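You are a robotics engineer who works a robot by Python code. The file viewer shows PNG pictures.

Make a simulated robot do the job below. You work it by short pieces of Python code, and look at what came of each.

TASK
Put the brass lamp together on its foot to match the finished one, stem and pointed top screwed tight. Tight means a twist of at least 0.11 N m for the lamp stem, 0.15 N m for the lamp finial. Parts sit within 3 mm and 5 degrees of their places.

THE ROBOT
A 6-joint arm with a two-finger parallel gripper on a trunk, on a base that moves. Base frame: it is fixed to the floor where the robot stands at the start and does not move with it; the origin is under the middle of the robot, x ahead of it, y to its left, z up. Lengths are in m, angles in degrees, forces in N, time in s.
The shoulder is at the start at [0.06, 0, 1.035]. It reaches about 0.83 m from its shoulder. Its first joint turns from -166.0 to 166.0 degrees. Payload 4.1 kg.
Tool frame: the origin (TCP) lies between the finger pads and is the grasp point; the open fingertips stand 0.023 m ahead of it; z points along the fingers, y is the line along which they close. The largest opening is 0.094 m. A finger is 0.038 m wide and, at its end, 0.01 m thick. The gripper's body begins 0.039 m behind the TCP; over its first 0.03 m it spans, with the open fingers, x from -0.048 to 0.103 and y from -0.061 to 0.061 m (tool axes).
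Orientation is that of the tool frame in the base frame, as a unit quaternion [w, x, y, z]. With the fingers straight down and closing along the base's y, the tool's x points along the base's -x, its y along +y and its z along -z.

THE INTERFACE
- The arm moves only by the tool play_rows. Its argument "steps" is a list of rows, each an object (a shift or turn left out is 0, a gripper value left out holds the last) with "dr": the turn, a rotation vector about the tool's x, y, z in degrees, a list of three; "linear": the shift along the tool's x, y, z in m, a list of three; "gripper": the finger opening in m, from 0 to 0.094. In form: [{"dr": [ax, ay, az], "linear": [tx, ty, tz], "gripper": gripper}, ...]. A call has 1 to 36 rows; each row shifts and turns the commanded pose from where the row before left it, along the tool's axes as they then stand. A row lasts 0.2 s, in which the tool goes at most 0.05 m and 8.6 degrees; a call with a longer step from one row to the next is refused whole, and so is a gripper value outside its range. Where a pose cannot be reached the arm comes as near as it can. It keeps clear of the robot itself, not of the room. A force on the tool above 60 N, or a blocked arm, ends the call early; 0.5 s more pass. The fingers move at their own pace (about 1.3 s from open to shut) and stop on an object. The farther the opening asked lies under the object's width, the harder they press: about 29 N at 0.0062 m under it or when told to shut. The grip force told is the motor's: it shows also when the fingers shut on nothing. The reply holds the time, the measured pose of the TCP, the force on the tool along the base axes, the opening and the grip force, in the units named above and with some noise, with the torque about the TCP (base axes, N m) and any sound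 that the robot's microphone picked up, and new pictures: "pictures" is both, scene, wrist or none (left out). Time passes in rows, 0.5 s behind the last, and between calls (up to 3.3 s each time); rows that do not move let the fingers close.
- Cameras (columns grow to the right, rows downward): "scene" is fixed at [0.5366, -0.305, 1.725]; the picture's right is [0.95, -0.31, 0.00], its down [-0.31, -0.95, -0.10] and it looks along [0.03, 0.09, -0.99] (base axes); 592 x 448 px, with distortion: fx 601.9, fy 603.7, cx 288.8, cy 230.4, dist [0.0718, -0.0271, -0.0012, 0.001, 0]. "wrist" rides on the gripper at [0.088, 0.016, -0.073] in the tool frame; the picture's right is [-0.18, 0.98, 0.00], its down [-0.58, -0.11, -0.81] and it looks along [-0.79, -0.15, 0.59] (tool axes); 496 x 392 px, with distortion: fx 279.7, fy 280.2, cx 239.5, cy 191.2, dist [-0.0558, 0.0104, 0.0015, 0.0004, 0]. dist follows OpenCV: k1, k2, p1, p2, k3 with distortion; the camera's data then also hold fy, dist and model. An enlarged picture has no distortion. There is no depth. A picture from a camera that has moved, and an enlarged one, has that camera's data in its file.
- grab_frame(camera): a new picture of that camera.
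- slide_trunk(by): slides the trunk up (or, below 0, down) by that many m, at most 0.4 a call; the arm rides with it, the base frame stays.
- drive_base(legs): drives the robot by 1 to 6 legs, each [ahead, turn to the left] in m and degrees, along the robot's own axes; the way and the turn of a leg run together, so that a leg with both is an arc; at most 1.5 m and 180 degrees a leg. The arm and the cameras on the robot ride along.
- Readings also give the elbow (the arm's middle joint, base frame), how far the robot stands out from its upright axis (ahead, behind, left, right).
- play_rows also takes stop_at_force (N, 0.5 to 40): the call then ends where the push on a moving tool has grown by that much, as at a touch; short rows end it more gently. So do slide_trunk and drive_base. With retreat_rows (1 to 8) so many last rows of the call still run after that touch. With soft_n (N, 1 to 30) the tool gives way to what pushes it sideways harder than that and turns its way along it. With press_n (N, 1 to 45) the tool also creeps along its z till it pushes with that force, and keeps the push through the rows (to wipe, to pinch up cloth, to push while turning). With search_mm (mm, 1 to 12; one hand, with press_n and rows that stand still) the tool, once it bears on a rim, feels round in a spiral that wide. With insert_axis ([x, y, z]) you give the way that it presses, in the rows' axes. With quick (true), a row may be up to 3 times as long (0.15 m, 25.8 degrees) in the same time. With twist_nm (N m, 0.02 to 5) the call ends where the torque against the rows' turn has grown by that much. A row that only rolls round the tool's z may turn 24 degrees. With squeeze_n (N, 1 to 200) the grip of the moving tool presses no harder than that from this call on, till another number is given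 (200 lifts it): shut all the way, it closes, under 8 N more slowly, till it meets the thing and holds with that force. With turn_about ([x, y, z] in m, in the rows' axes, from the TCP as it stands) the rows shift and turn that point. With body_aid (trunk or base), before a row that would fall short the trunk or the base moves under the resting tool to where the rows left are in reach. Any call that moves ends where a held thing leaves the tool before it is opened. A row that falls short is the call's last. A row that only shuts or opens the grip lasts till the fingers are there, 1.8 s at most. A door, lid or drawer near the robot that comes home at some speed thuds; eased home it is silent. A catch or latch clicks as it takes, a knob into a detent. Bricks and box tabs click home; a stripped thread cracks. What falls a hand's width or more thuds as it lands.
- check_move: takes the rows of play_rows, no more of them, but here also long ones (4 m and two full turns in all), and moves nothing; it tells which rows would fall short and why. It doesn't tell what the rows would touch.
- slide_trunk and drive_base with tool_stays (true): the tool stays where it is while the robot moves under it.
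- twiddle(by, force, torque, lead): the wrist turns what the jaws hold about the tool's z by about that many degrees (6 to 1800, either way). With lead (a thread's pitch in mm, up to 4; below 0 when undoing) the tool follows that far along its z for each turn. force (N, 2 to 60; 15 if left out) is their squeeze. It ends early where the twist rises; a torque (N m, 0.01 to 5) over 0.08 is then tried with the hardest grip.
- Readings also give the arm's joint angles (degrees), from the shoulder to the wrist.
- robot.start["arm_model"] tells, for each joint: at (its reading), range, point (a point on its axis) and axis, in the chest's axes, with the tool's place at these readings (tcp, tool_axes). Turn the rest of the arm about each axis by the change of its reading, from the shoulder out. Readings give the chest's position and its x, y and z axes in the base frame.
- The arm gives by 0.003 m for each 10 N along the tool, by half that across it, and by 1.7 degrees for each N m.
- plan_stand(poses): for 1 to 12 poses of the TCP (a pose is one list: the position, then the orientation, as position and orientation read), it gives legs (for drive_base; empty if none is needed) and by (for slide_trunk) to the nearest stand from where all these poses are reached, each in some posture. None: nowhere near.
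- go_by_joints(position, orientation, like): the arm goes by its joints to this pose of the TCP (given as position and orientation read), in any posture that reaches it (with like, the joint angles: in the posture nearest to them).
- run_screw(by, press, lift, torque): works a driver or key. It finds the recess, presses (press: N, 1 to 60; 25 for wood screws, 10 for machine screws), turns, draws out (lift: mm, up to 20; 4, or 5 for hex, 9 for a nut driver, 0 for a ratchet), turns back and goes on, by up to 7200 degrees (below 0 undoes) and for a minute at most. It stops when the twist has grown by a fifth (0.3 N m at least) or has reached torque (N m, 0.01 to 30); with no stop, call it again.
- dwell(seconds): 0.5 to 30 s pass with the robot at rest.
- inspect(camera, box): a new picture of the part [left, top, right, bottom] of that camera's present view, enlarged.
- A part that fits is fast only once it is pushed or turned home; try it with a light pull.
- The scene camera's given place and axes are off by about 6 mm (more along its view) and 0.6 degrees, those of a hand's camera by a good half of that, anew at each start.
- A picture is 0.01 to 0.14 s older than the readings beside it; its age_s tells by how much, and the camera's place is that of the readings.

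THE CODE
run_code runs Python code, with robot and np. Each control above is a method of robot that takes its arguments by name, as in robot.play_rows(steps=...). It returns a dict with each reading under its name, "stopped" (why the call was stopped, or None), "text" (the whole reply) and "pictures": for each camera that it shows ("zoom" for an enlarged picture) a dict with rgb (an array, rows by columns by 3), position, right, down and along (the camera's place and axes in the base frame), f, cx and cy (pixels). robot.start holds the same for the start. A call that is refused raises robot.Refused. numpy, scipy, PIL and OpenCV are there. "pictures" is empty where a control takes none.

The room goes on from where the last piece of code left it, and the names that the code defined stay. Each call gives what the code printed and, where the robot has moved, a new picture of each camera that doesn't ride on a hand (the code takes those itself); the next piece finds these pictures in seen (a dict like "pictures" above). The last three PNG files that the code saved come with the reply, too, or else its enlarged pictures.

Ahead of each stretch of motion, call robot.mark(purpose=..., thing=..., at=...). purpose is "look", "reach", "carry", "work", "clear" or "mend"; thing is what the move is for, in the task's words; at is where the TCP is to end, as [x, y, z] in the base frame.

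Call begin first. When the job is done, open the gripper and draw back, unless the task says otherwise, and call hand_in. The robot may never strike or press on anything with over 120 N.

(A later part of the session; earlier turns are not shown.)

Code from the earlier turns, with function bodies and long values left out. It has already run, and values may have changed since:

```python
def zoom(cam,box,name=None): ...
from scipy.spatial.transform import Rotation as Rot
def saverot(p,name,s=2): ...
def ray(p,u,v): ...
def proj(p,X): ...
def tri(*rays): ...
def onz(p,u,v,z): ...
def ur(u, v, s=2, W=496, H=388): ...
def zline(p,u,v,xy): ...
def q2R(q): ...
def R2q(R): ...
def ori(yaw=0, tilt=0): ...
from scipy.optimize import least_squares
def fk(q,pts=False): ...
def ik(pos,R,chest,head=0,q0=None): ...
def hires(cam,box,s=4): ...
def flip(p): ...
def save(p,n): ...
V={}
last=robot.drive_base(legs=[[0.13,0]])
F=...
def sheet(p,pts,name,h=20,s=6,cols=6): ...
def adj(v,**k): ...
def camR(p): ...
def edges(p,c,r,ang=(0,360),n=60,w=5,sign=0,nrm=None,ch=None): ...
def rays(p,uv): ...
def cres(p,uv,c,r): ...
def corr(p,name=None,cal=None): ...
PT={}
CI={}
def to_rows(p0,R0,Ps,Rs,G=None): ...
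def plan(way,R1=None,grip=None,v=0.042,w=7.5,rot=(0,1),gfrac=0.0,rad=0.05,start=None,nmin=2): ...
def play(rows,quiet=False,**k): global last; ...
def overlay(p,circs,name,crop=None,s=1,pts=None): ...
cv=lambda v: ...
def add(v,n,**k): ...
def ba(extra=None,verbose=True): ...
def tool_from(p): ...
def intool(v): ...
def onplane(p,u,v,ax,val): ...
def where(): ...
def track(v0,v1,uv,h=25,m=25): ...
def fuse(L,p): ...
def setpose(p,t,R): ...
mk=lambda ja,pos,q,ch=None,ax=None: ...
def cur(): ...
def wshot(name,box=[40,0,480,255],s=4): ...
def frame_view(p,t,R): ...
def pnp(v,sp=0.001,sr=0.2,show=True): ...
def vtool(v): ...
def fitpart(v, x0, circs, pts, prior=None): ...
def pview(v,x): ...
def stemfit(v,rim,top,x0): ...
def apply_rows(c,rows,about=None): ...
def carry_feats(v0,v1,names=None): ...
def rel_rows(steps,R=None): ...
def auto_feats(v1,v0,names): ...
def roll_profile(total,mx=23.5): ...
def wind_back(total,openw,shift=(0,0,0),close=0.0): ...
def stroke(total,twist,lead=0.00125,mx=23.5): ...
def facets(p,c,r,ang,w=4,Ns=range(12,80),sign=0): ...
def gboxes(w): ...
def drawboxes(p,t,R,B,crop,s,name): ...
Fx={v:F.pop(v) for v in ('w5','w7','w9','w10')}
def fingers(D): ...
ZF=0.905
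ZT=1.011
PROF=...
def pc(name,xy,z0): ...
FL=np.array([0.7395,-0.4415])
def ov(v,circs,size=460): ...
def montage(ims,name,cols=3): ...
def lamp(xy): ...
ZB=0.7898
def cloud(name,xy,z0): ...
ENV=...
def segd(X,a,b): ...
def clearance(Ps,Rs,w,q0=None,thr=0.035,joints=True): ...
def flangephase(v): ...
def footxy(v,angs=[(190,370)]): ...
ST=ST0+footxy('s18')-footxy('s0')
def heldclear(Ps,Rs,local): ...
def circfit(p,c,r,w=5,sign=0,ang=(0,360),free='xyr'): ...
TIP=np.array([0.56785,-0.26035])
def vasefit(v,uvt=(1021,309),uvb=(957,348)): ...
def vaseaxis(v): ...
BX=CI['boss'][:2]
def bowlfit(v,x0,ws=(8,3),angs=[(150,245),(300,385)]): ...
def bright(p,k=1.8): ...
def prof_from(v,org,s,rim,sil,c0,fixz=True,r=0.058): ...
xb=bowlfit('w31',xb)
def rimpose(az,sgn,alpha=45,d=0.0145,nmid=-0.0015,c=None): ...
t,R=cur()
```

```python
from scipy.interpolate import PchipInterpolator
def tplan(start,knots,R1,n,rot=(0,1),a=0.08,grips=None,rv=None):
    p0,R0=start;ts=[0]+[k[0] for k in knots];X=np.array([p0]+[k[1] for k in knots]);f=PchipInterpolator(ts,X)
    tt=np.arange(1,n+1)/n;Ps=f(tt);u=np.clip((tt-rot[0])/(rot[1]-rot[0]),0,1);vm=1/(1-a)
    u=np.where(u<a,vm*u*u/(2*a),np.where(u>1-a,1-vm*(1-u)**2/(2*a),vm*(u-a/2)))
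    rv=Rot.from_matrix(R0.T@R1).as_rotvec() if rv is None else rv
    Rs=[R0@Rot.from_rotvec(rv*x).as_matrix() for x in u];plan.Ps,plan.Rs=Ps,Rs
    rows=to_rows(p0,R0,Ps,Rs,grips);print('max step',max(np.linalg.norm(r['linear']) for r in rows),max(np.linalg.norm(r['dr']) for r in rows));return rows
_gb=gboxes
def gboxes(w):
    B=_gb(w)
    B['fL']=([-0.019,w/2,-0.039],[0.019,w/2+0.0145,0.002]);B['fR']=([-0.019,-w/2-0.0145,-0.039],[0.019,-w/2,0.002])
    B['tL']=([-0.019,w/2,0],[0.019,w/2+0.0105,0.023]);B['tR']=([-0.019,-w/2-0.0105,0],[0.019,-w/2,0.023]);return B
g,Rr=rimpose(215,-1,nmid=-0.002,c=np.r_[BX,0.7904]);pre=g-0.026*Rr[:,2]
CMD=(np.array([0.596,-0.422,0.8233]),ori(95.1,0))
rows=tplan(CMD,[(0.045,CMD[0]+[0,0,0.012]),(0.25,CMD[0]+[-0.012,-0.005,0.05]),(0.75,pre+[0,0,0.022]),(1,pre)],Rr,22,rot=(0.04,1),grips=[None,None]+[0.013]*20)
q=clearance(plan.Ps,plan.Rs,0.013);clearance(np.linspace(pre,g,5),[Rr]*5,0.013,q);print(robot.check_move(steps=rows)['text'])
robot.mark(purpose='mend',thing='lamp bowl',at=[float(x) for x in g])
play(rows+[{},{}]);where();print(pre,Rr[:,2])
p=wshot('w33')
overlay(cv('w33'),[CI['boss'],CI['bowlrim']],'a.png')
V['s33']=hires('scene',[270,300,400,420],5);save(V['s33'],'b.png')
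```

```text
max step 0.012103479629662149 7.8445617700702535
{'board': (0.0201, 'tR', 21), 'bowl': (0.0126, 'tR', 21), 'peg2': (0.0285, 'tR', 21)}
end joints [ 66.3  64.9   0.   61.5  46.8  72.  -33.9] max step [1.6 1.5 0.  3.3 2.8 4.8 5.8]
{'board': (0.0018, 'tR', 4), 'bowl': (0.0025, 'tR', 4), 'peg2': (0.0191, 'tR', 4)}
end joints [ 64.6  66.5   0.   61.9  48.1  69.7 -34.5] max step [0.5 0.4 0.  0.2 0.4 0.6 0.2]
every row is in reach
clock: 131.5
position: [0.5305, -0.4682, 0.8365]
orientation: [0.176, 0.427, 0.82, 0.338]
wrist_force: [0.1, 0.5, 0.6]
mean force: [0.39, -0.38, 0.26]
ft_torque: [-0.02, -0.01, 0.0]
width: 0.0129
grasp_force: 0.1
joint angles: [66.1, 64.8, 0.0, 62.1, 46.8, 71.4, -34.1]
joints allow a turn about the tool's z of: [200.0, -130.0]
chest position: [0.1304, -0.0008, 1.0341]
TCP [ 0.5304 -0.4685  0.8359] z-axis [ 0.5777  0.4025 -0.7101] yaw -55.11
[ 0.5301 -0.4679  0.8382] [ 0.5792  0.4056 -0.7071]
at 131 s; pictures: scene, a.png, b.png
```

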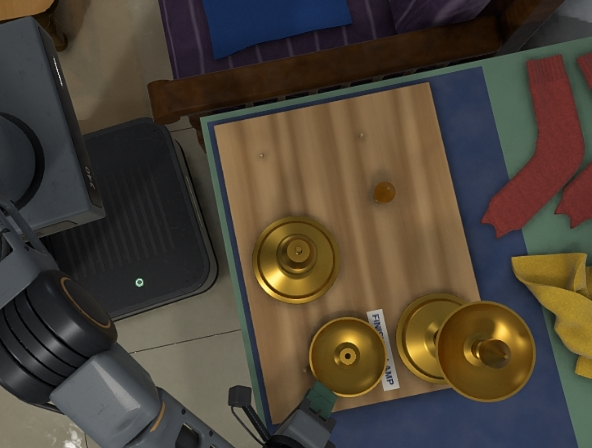

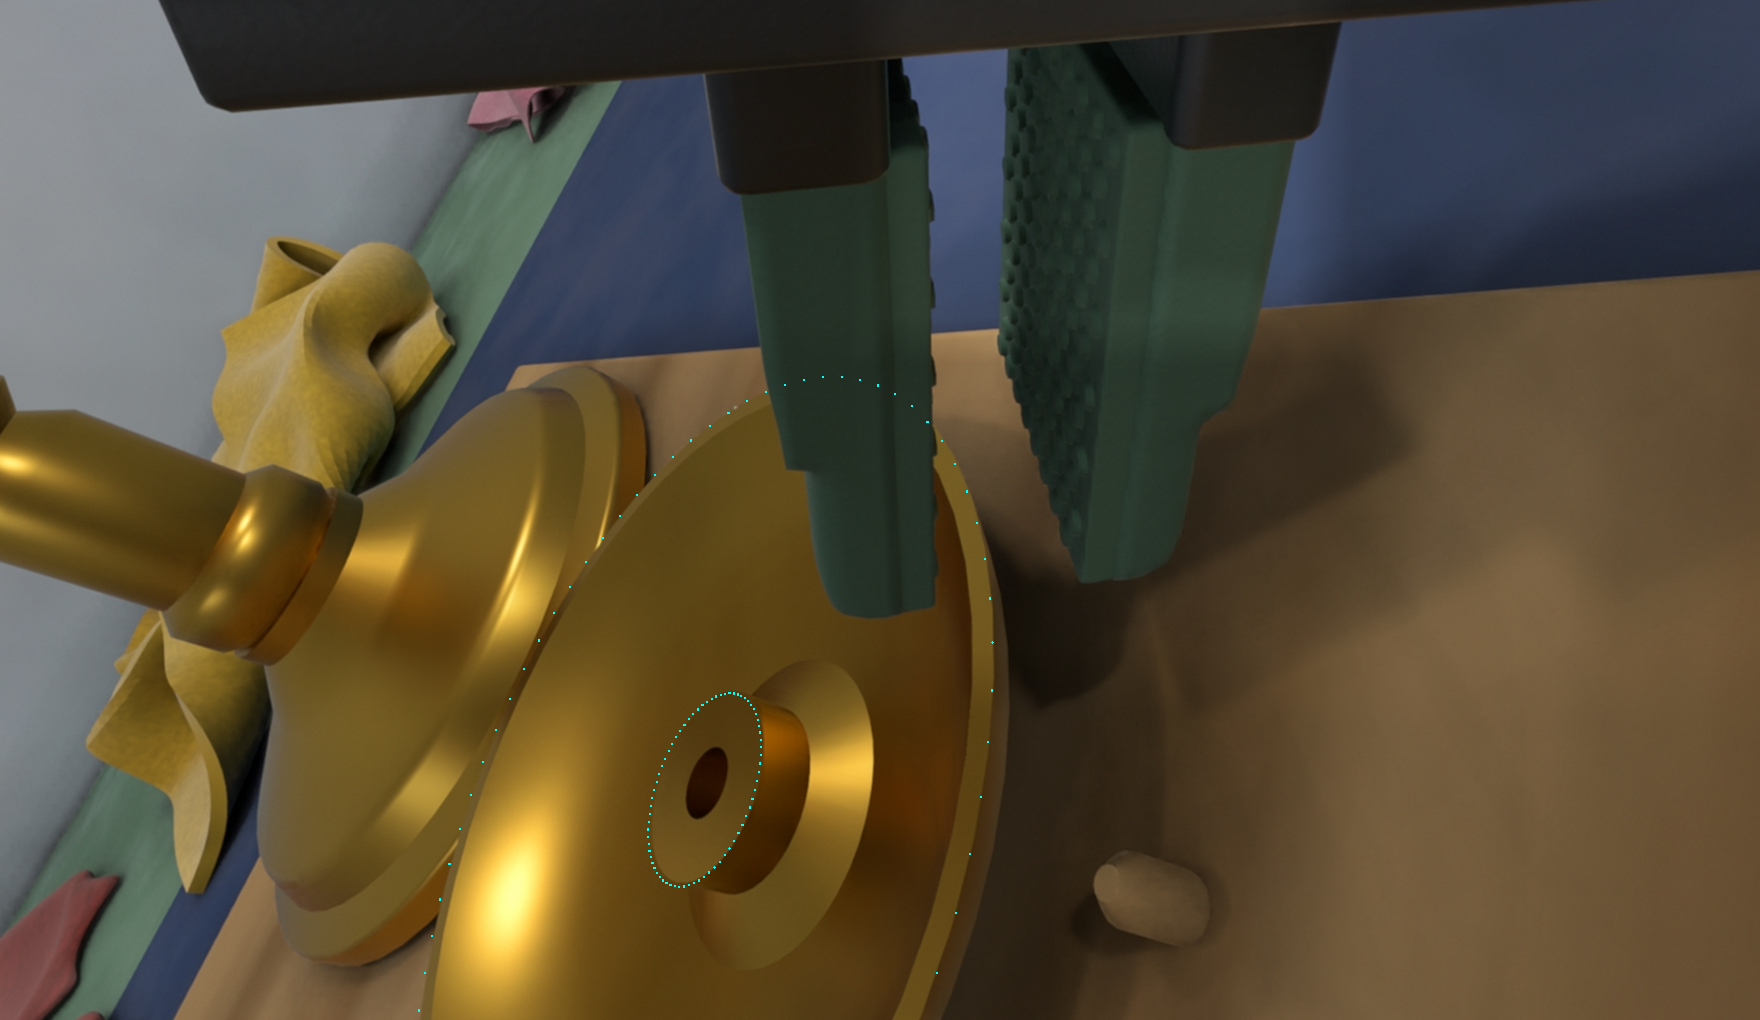

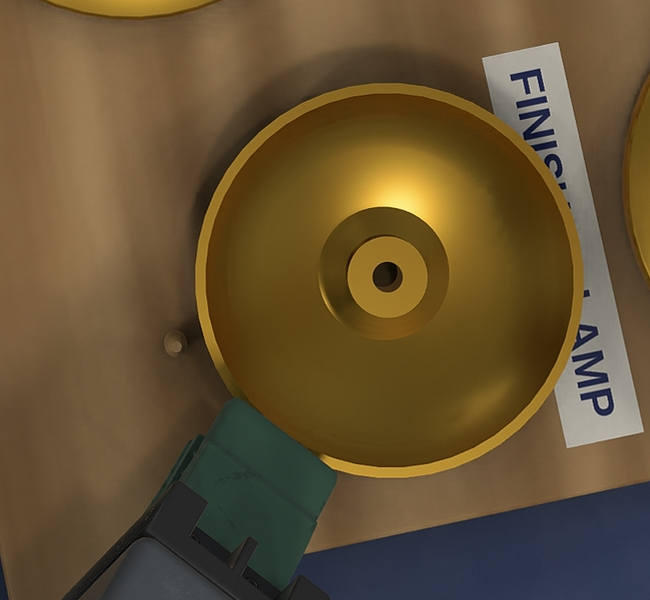

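```python
def bowlfit(v,x0,ws=(8,3),angs=[(150,205),(300,420)]):
    x=np.array(x0,float)
    for w_ in ws:
        q=pview(v,x)
        e1=edges(q,[0,0,0],0.0045,w=min(w_,8),n=60,sign=1)
        e2=np.concatenate([edges(q,[0,0,0.006],0.058,w=w_,n=60,ang=a) for a in angs])
        e3=edges(q,[0,0,-0.012],0.020,w=w_,n=60,ang=(60,270),sign=-1)
        x=fitpart(v,x,[(0,0.0045,e1),(0.006,0.058,e2),(0.006,0.058,e2),(-0.012,0.02,e3)],[],prior=lambda x:x[3:]/0.2)
    t,R=vtool(v);ax=Rot.from_rotvec([x[3],x[4],0]).apply([0,0,1])
    print(v,'boss top',x[:3],'axis',ax,'tool',R.T@(x[:3]-t),R.T@ax);return x
BC=[[0,0,0,0.0045],[0,0,0,0.012],[0,0,0.006,0.058],[0,0,0.006,0.055],[0,0,-0.012,0.02]]
xb=bowlfit('w33',np.r_[CI['boss'][:3],0,0],ws=(5,3))
g,Rr=rimpose(215,-1,nmid=-0.002,c=xb[:3]-[0,0,0.016]);print(g)
robot.mark(purpose='reach',thing='lamp bowl',at=[float(x) for x in g])
if np.linalg.norm(xb[:3]-CI['boss'][:3])<0.0015:
    play(plan([g-0.016*Rr[:,2],g],Rr,v=0.008,rad=0.006)+[{}],stop_at_force=3);where()
    if not last['stopped']:
        play([dict(gripper=0.0),{},{}]);where()
p=wshot('w34')
overlay(pview('w34',xb),BC,'a.png')
V['s34']=hires('scene',[270,300,400,420],5);overlay(pview('s34',xb),BC,'b.png')
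```

```text
fit cost 14.6 sd mm [0.18 0.03 0.13] deg [0.06 0.06]
fit cost 5.6 sd mm [0.17 0.03 0.12] deg [0.06 0.06]
w33 boss top [ 0.5966 -0.422   0.8055] axis [ 0.0015 -0.0014  1.    ] tool [0.0004 0.0359 0.0786] [-0.0023  0.7044 -0.7098]
[ 0.5453 -0.4579  0.8189]
clock: 133.1
position: [0.5466, -0.4574, 0.8207]
orientation: [0.176, 0.428, 0.818, 0.342]
wrist_force: [-0.8, 0.3, -0.3]
ft_torque: [0.0, 0.01, 0.01]
width: 0.0129
grasp_force: 0.1
joint angles: [64.4, 66.4, 0.0, 62.2, 48.2, 69.7, -34.5]
joints allow a turn about the tool's z of: [200.0, -130.0]
chest position: [0.1305, -0.0009, 1.0341]
TCP [ 0.5459 -0.4578  0.8197] z-axis [ 0.58    0.4086 -0.7047] yaw -55.27
clock: 134.3
position: [0.5465, -0.4575, 0.8202]
orientation: [0.175, 0.427, 0.82, 0.34]
wrist_force: [-1.2, 0.1, 0.6]
mean force: [-0.38, -0.14, 0.09]
ft_torque: [-0.07, 0.06, -0.02]
width: 0.0069
grasp_force: 29.0
joint angles: [64.4, 66.4, 0.0, 62.3, 48.1, 69.6, -34.5]
joints allow a turn about the tool's z of: [200.0, -130.0]
chest position: [0.1304, -0.001, 1.0341]
TCP [ 0.5456 -0.4577  0.819 ] z-axis [ 0.5781  0.408  -0.7067] yaw -55.23
at 134 s; pictures: scene, a.png, b.png
```

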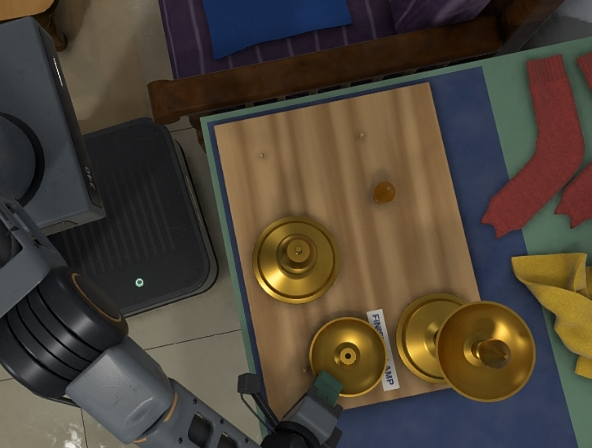

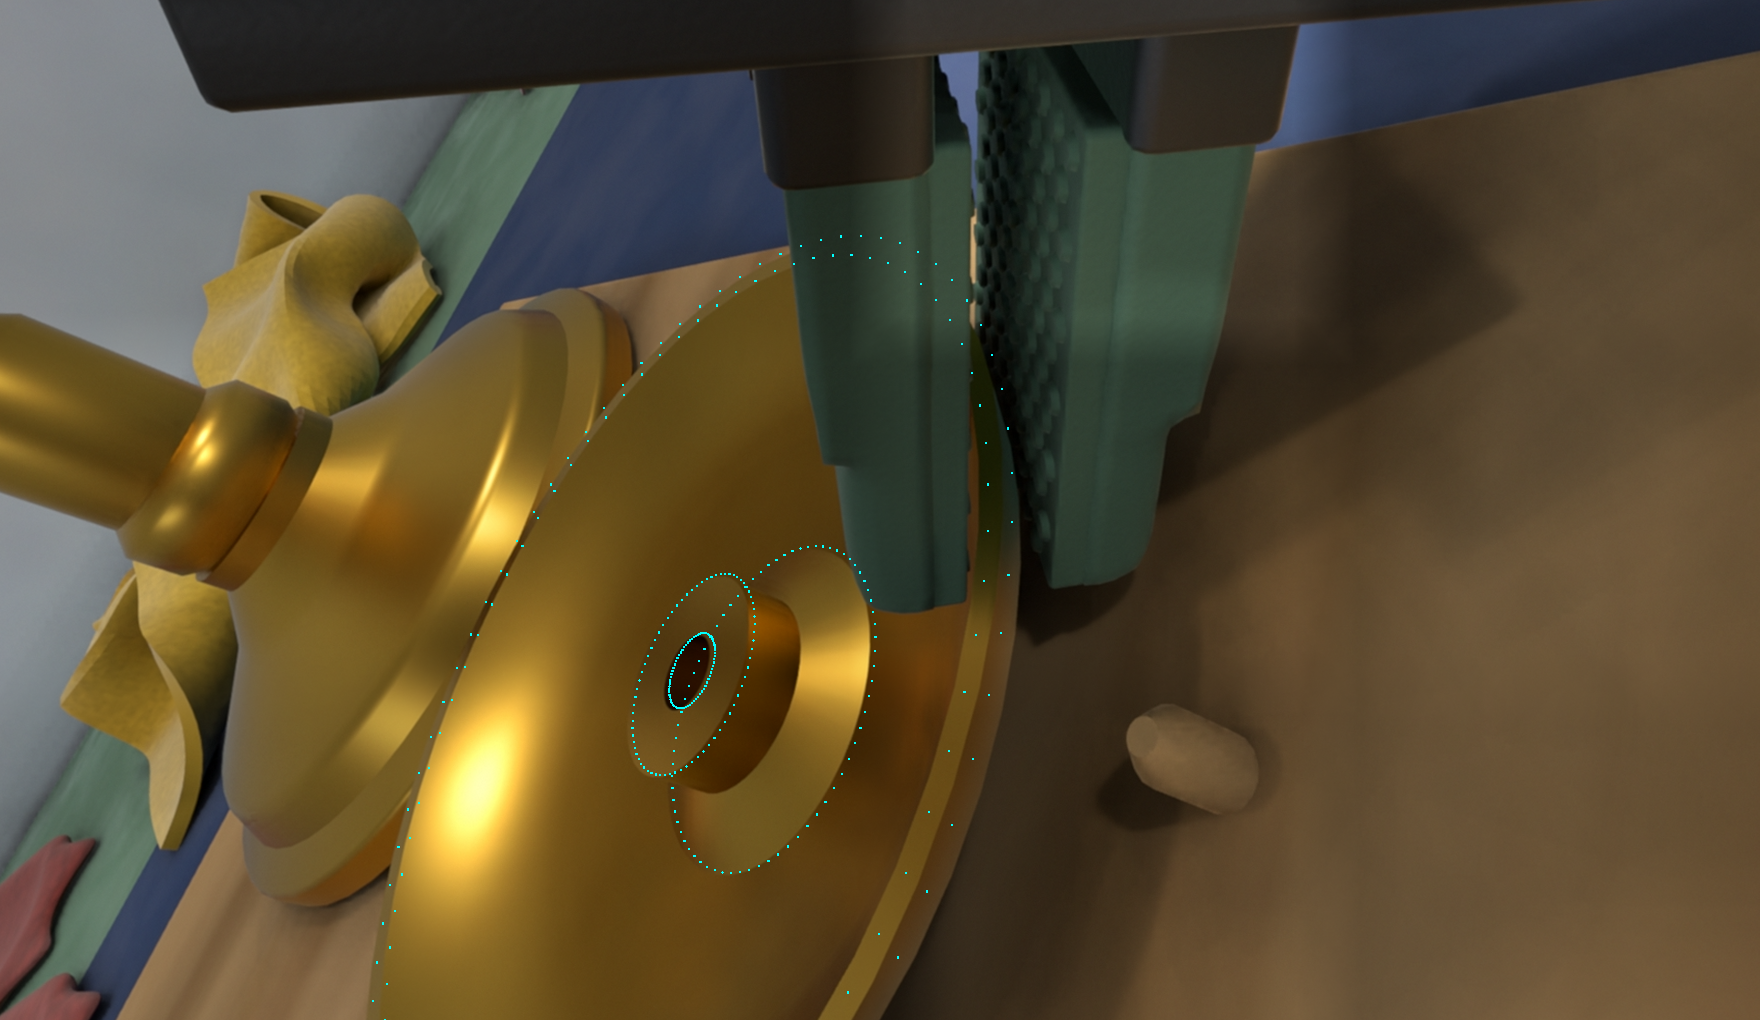

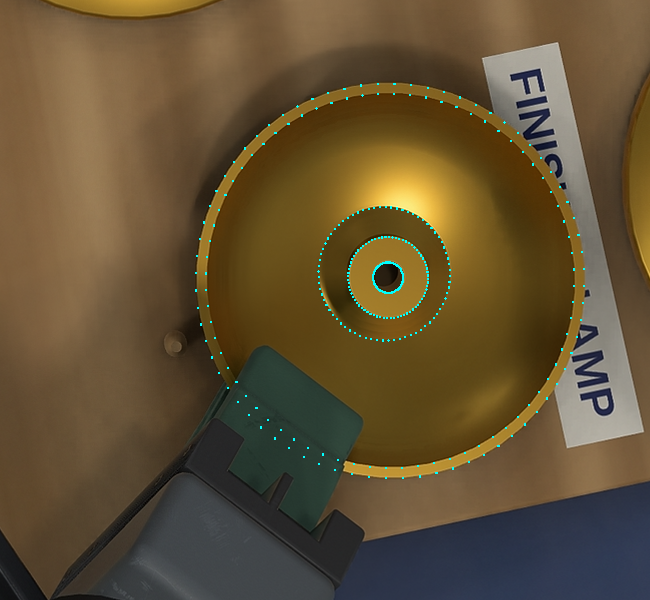

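```python
xb=bowlfit('w34',xb+[0,0,0.0005,0,0],ws=(9,5,3))
t0,R0=vtool('w34')
def follow(x,v0,v1):
    t0,R0=vtool(v0);t1,R1=vtool(v1);D=R1@R0.T
    ax=D@Rot.from_rotvec([x[3],x[4],0]).apply([0,0,1]);rv=np.cross([0,0,1],ax)
    return np.r_[D@(x[:3]-t0)+t1,rv[:2]]
robot.mark(purpose='carry',thing='lamp bowl',at=[float(x) for x in g+np.r_[TIP-BX,ZF+0.076-ZB]])
L=t0+[-0.002,0.002,0.027]
play(plan([t0+[0,0,0.018],L],R0,v=0.009,rad=0.006,start=(t0,R0))+[{},{}]);where()
p=wshot('w35');xb35=follow(xb,'w34','w35')
overlay(pview('w35',xb35),BC,'a.png')
```

```text
fit cost 37.1 sd mm [0.16 0.03 0.1 ] deg [0.05 0.06]
fit cost 12.7 sd mm [0.15 0.03 0.1 ] deg [0.05 0.05]
fit cost 7.0 sd mm [0.15 0.03 0.09] deg [0.05 0.05]
w34 boss top [ 0.5974 -0.4216  0.8056] axis [ 0.0069 -0.0086  0.9999] tool [-0.0002  0.0352  0.0542] [-0.0071  0.708  -0.7062]
clock: 136.0
position: [0.5436, -0.4565, 0.8465]
orientation: [0.177, 0.427, 0.819, 0.341]
wrist_force: [0.4, -0.2, -2.7]
mean force: [-0.37, -0.09, -3.14]
ft_torque: [-0.1, 0.18, 0.0]
width: 0.0069
grasp_force: 29.2
joint angles: [64.5, 62.5, 0.0, 64.7, 47.8, 70.6, -33.5]
joints allow a turn about the tool's z of: [200.0, -130.0]
chest position: [0.1306, -0.0011, 1.0341]
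TCP [ 0.5438 -0.4564  0.8465] z-axis [ 0.5803  0.4075 -0.7051] yaw -55.13
at 136 s; pictures: scene, a.png
```

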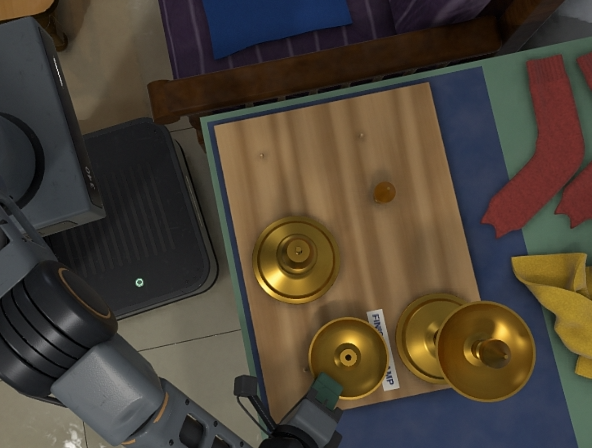

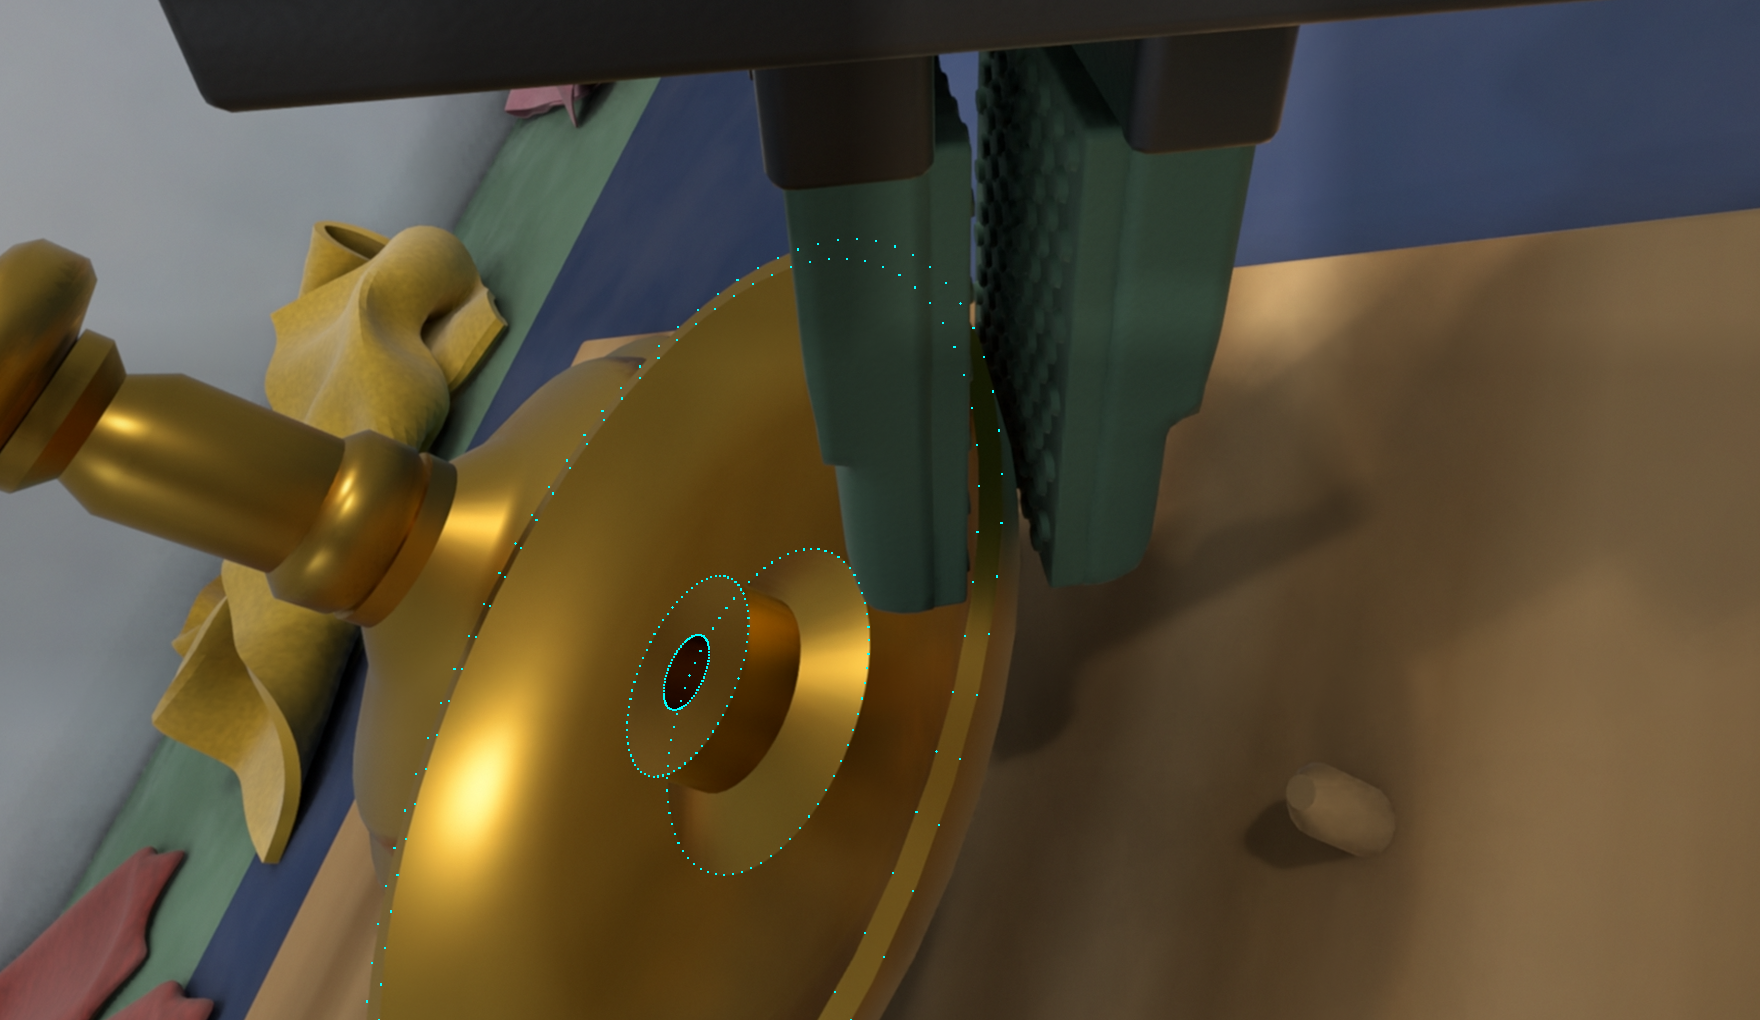

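```python
xb=bowlfit('w35',xb35,ws=(4,3));t,R=vtool('w35')
ax=Rot.from_rotvec([xb[3],xb[4],0]).apply([0,0,1]);bl=R.T@(xb[:3]-0.016*ax-t)
Rl=Rot.from_rotvec(0.7*np.cross(ax,[0,0,1])).as_matrix()@R
ENV.pop('bowl',None)
loc=(cloud('bowl',xb[:2],xb[2]-0.016)[::5]-t)@R
tc=lambda b:np.array(b)-Rl@bl
Hb=tc(np.r_[TIP,ZT+0.0045])
rows=plan([tc([0.565,-0.395,0.96]),tc([0.565,-0.36,1.05]),Hb+[0,0,0.032],Hb+[0,0,0.004]],Rl,v=0.026,start=(t,R),rad=[0.06,0.05,0.028],rot=(0,0.5))
q=clearance(plan.Ps,plan.Rs,0.007);heldclear(plan.Ps,plan.Rs,loc)
rows+=rel_rows([([0,0,-0.0025],),([0,0,-0.0015],)],Rl)
print(robot.check_move(steps=rows)['text'])
play(rows+[{}]);where();print(Hb)
p=wshot('w36');xb=bowlfit('w36',follow(xb,'w35','w36'),ws=(5,3))
overlay(pview('w36',xb),BC,'a.png')
V['s36']=hires('scene',[240,190,360,310],6);overlay(pview('s36',xb),BC,'b.png')
```

```text
fit cost 7.4 sd mm [0.15 0.03 0.1 ] deg [0.05 0.05]
fit cost 6.6 sd mm [0.15 0.03 0.1 ] deg [0.05 0.05]
w35 boss top [ 0.5958 -0.4203  0.8333] axis [ 0.0047 -0.008   1.    ] tool [-0.0002  0.0352  0.0542] [-0.0074  0.7085 -0.7056]
{'peg2': (0.0293, 'tR', 0)}
end joints [ 58.9  16.7   0.  105.5  48.8  70.1 -26.5] max step [1.6 4.2 0.  5.6 0.9 2.6 2. ]
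held {'board': [34, 52, 76, 100, 124, 148, 172, 196, 219, 240, 254, 259, 258, 252, 236, 230], 'rod': [116, 104, 92, 86, 81, 76, 70, 63, 58, 57, 53, 45, 38, 31, 15, 9], 'vase': [121, 106, 88, 74, 65, 61, 60, 59, 65, 71, 73, 70, 66, 60, 44, 37], 'peg2': [36, 50, 71, 93, 115, 138, 162, 186, 210, 233, 251, 262, 270, 273, 262, 256]}
every row is in reach
clock: 139.9
position: [0.5169, -0.2949, 1.0444]
orientation: [0.18, 0.427, 0.819, 0.339]
wrist_force: [-0.5, 0.0, -2.9]
ft_torque: [-0.07, 0.17, 0.02]
width: 0.0069
grasp_force: 29.4
joint angles: [58.7, 17.0, 0.0, 106.0, 49.0, 69.5, -27.2]
joints allow a turn about the tool's z of: [200.0, -140.0]
chest position: [0.1306, -0.001, 1.0341]
TCP [ 0.516  -0.2957  1.0442] z-axis [ 0.5837  0.4015 -0.7058] yaw -54.73
[ 0.5159 -0.2964  1.0448]
fit cost 14.5 sd mm [0.19 0.04 0.12] deg [0.05 0.06]
fit cost 7.6 sd mm [0.18 0.04 0.12] deg [0.05 0.06]
w36 boss top [ 0.568  -0.2598  1.0309] axis [ 0.0022 -0.0005  1.    ] tool [-0.0002  0.0351  0.0541] [-0.0082  0.7095 -0.7046]
at 140 s; pictures: scene, a.png, b.png
```

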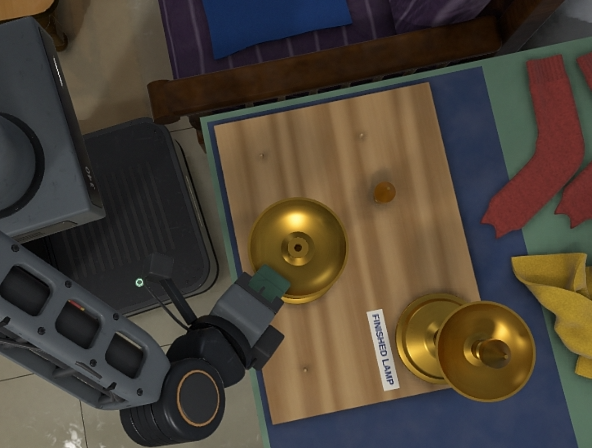

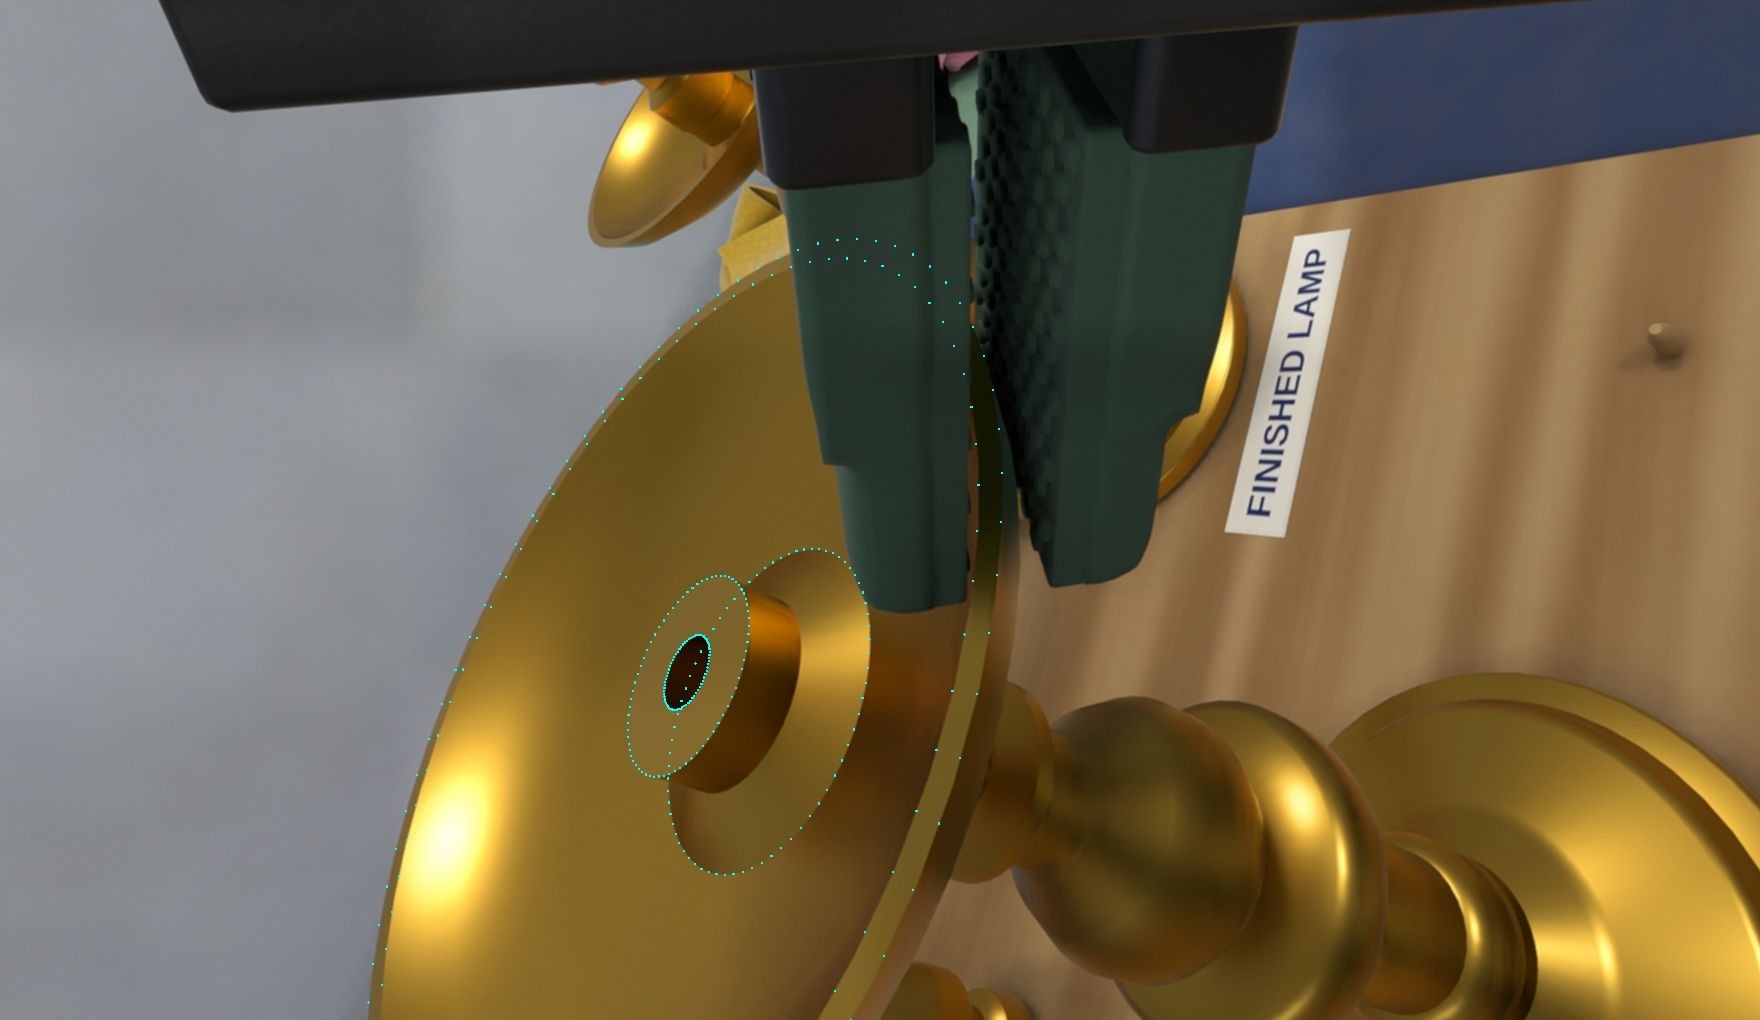

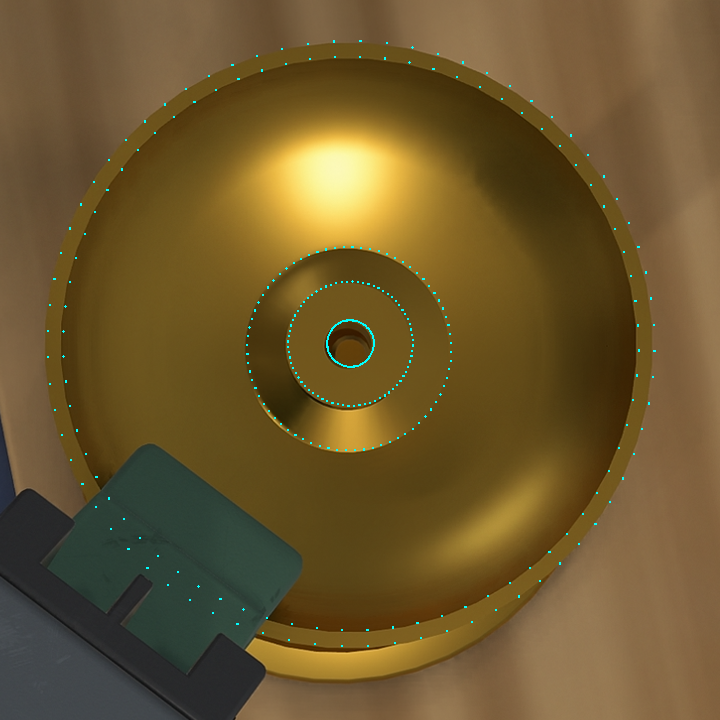

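```python
TIPS=circfit(cv('s31'),np.r_[ST,ZT],0.003,w=3,sign=-1)[0][:2]
def bowloff(v,x):
    c,r=circfit(cv(v),x[:3],0.0045,w=5,sign=1);c2,r2=circfit(cv(v),x[:3]+[0,0,0.006],0.055,w=5,sign=1,ang=(-110,180))
    print('hole',c,r,'rim',c2,r2,'off mm',(TIPS-c[:2])*1e3,(TIPS-c2[:2])*1e3);return TIPS-(c[:2]+c2[:2])/2
c=bowloff('s36',xb)
if np.linalg.norm(c)<0.0012:
    steps=[([c[0],c[1],-0.001],),([0,0,-0.0015],),([0,0,-0.002],),([0,0,-0.003],),([0,0,-0.003],),([0,0,-0.003],),([0,0,-0.0015],)]
    play(rel_rows(steps),stop_at_force=4);where()
p=wshot('w37');xb=bowlfit('w37',follow(xb,'w36','w37'),ws=(5,3))
V['s37']=hires('scene',[240,190,360,310],6);c=bowloff('s37',xb)
overlay(bright(cv('s37')),[],'a.png',crop=(300,295,400,395),s=6)
```

```text
hole [ 0.5674 -0.2599  1.0309] 0.004567895051954228 rim [ 0.5674 -0.2599  1.0369] 0.05497146013724994 off mm [ 0.6014 -0.5408] [ 0.6191 -0.5305]
clock: 141.8
position: [0.5158, -0.2961, 1.0299]
orientation: [0.18, 0.427, 0.819, 0.339]
wrist_force: [-0.5, -0.5, -3.4]
ft_torque: [-0.11, 0.19, -0.01]
width: 0.0069
grasp_force: 29.0
joint angles: [58.7, 18.5, 0.0, 106.8, 49.7, 68.1, -29.0]
joints allow a turn about the tool's z of: [200.0, -140.0]
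chest position: [0.1306, -0.0011, 1.0341]
TCP [ 0.5162 -0.2967  1.0291] z-axis [ 0.5833  0.4027 -0.7054] yaw -54.82
fit cost 15.5 sd mm [0.2  0.04 0.12] deg [0.05 0.07]
fit cost 6.7 sd mm [0.18 0.04 0.11] deg [0.05 0.06]
w37 boss top [ 0.5682 -0.2608  1.0158] axis [ 0.0031 -0.0017  1.    ] tool [-0.0002  0.0351  0.0542] [-0.008   0.7099 -0.7043]
hole [ 0.5678 -0.2608  1.0158] 0.004556388308605914 rim [ 0.5678 -0.2608  1.0218] 0.054973700662663376 off mm [0.1645 0.3777] [0.1858 0.4052]
at 142 s; pictures: scene, a.png
```

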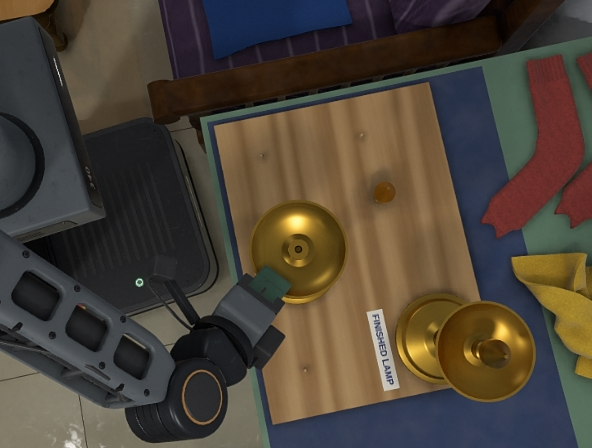

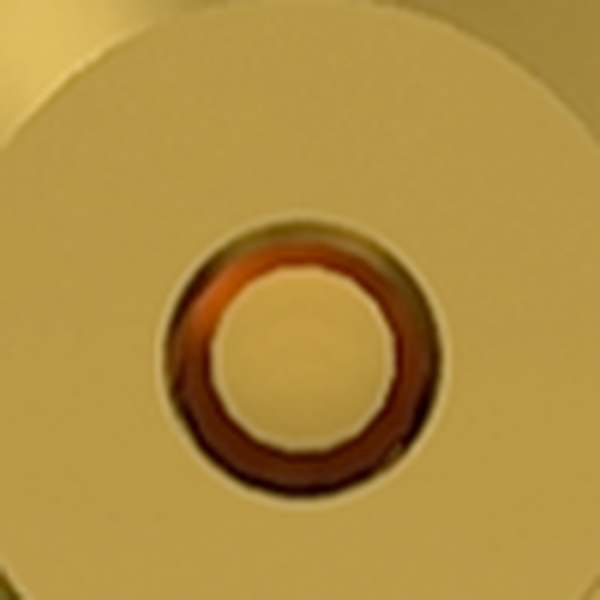

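```python
steps=[([c[0],c[1],-0.001],),([0,0,-0.0015],),([0,0,-0.002],)]+[([0,0,-0.003],)]*4+[([0,0,-0.002],)]+[([0,0,-0.0015],)]*5
play(rel_rows(steps),stop_at_force=4);where()
p=wshot('w38');xb=bowlfit('w38',follow(xb,'w37','w38'),ws=(7,3));print('boss top should be',ZF+0.092)
save(p,'a.png')
```

```text
clock: 143.6
position: [0.5163, -0.2954, 1.0226]
orientation: [0.18, 0.427, 0.819, 0.339]
wrist_force: [-1.4, -1.0, -3.5]
ft_torque: [-0.18, 0.24, -0.01]
width: 0.0068
grasp_force: 29.5
joint angles: [58.7, 18.9, 0.0, 107.3, 50.0, 67.3, -29.7]
joints allow a turn about the tool's z of: [200.0, -140.0]
chest position: [0.1305, -0.0011, 1.0341]
stopped in row 6: the force on the tool changed by as much as was asked; the commanded pose now lies on the row's line, as far along as the tool got
TCP [ 0.5163 -0.2966  1.0229] z-axis [ 0.584   0.4004 -0.7061] yaw -54.88
fit cost 70.6 sd mm [0.32 0.08 0.21] deg [0.1 0.1]
fit cost 36.0 sd mm [0.24 0.06 0.15] deg [0.07 0.09]
w38 boss top [ 0.5706 -0.2616  1.0083] axis [-0.0108 -0.0331  0.9994] tool [-0.0022  0.0352  0.056 ] [-0.027   0.6879 -0.7253]
boss top should be 0.997
at 144 s; pictures: scene, a.png
```

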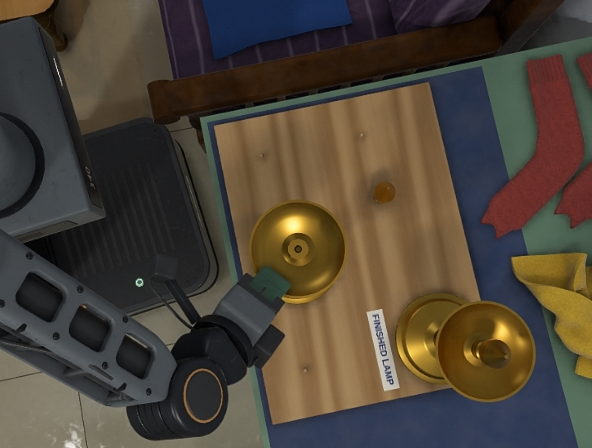

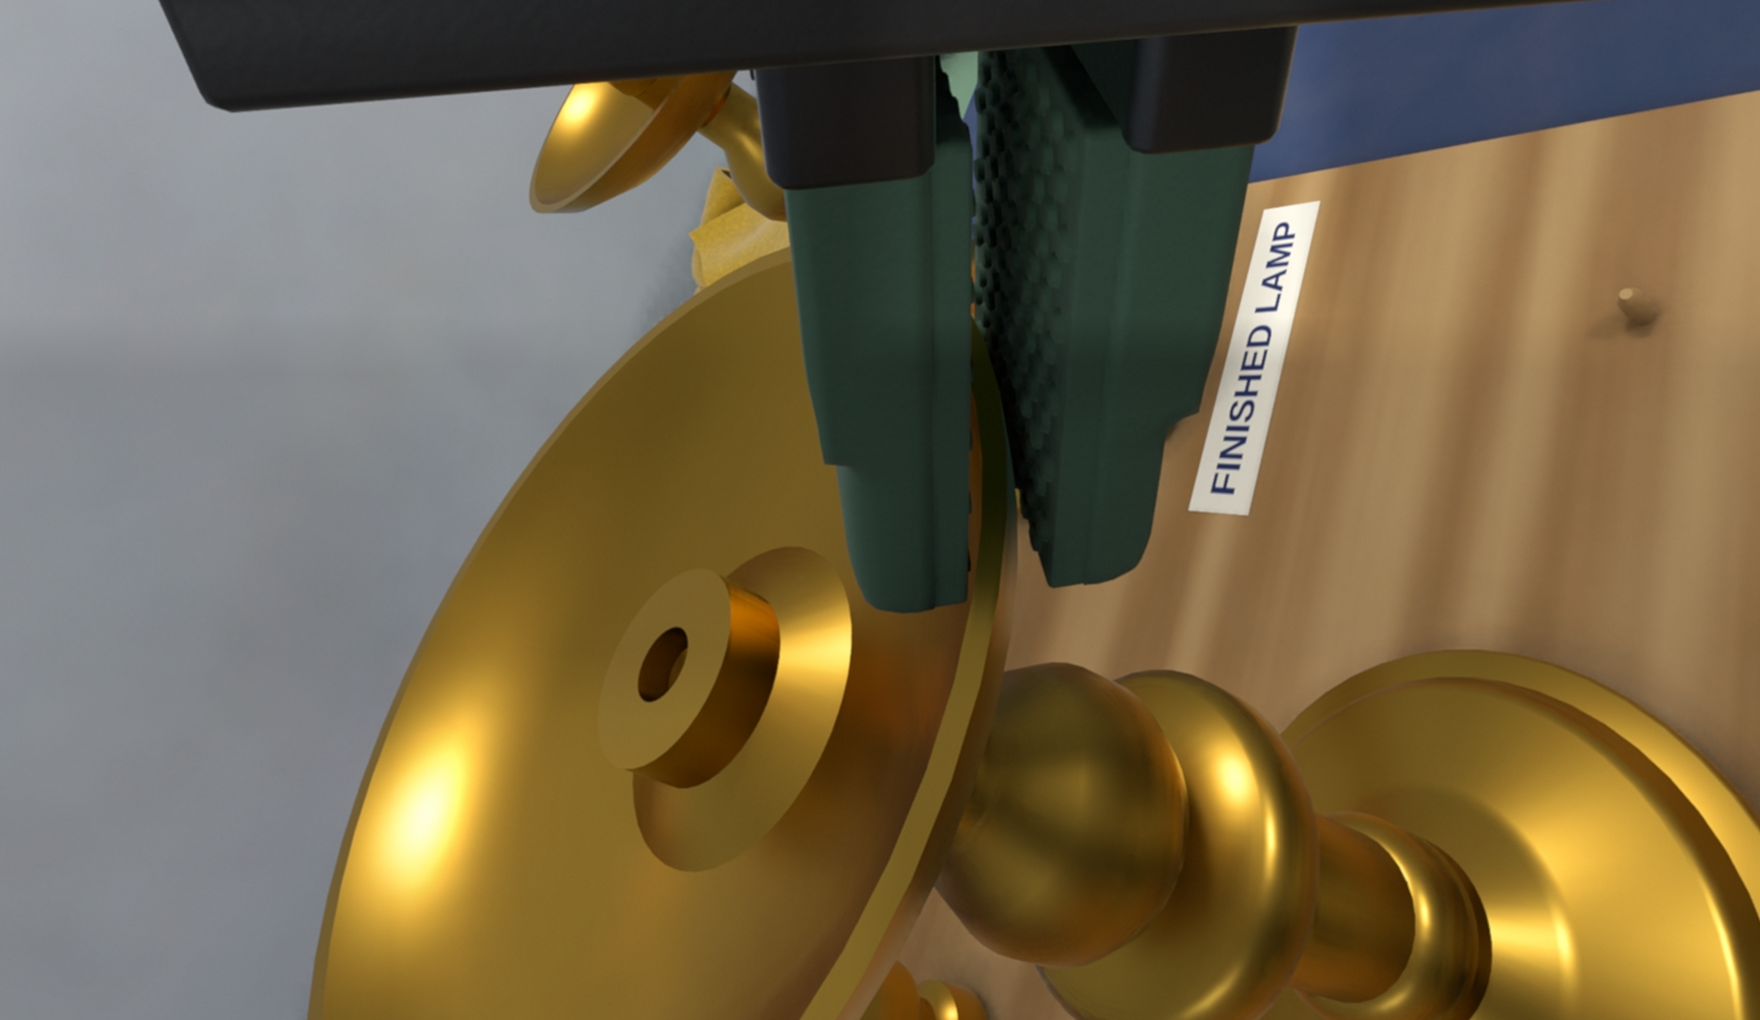

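```python
x=fitpart('w38',xb,[(0.006,0.058,[(308,1010),(340,850),(403,680),(480,532),(600,373),(700,288),(785,247)]),(-0.012,0.02,[(851,640),(797,547),(692,871),(633,800),(800,785)])],[([0,0,0],(663,664.5))])
xb=bowlfit('w38',x,ws=(4,3))
overlay(pview('w38',xb),BC,'b.png')
V['s38']=hires('scene',[240,190,360,310],6);c=bowloff('s38',xb)
print('tip now',circfit(cv('s38'),np.r_[TIPS,ZT],0.003,w=3,sign=-1),TIPS)
overlay(bright(cv('s38')),[],'a.png',crop=(300,295,400,395),s=6)
```

```text
fit cost 218.7 sd mm [3.63 0.39 1.98] deg [0.56 3.45]
fit cost 75.0 sd mm [0.34 0.04 0.21] deg [0.09 0.04]
fit cost 49.6 sd mm [0.28 0.04 0.17] deg [0.07 0.04]
w38 boss top [ 0.5721 -0.261   1.0108] axis [0.2545 0.3787 0.8898] tool [-0.0025  0.0381  0.0554] [ 0.1606  0.9309 -0.328 ]
hole [ 0.5707 -0.2609  1.0108] 0.004028711950282517 rim [ 0.5723 -0.2614  1.0168] 0.054605179601506494 off mm [-2.7229  0.4532] [-4.3442  1.0153]
tip now (array([ 0.5681, -0.2604,  1.011 ]), np.float64(0.003020849297992301)) [ 0.568  -0.2604]
at 144 s; pictures: b.png, a.png
```

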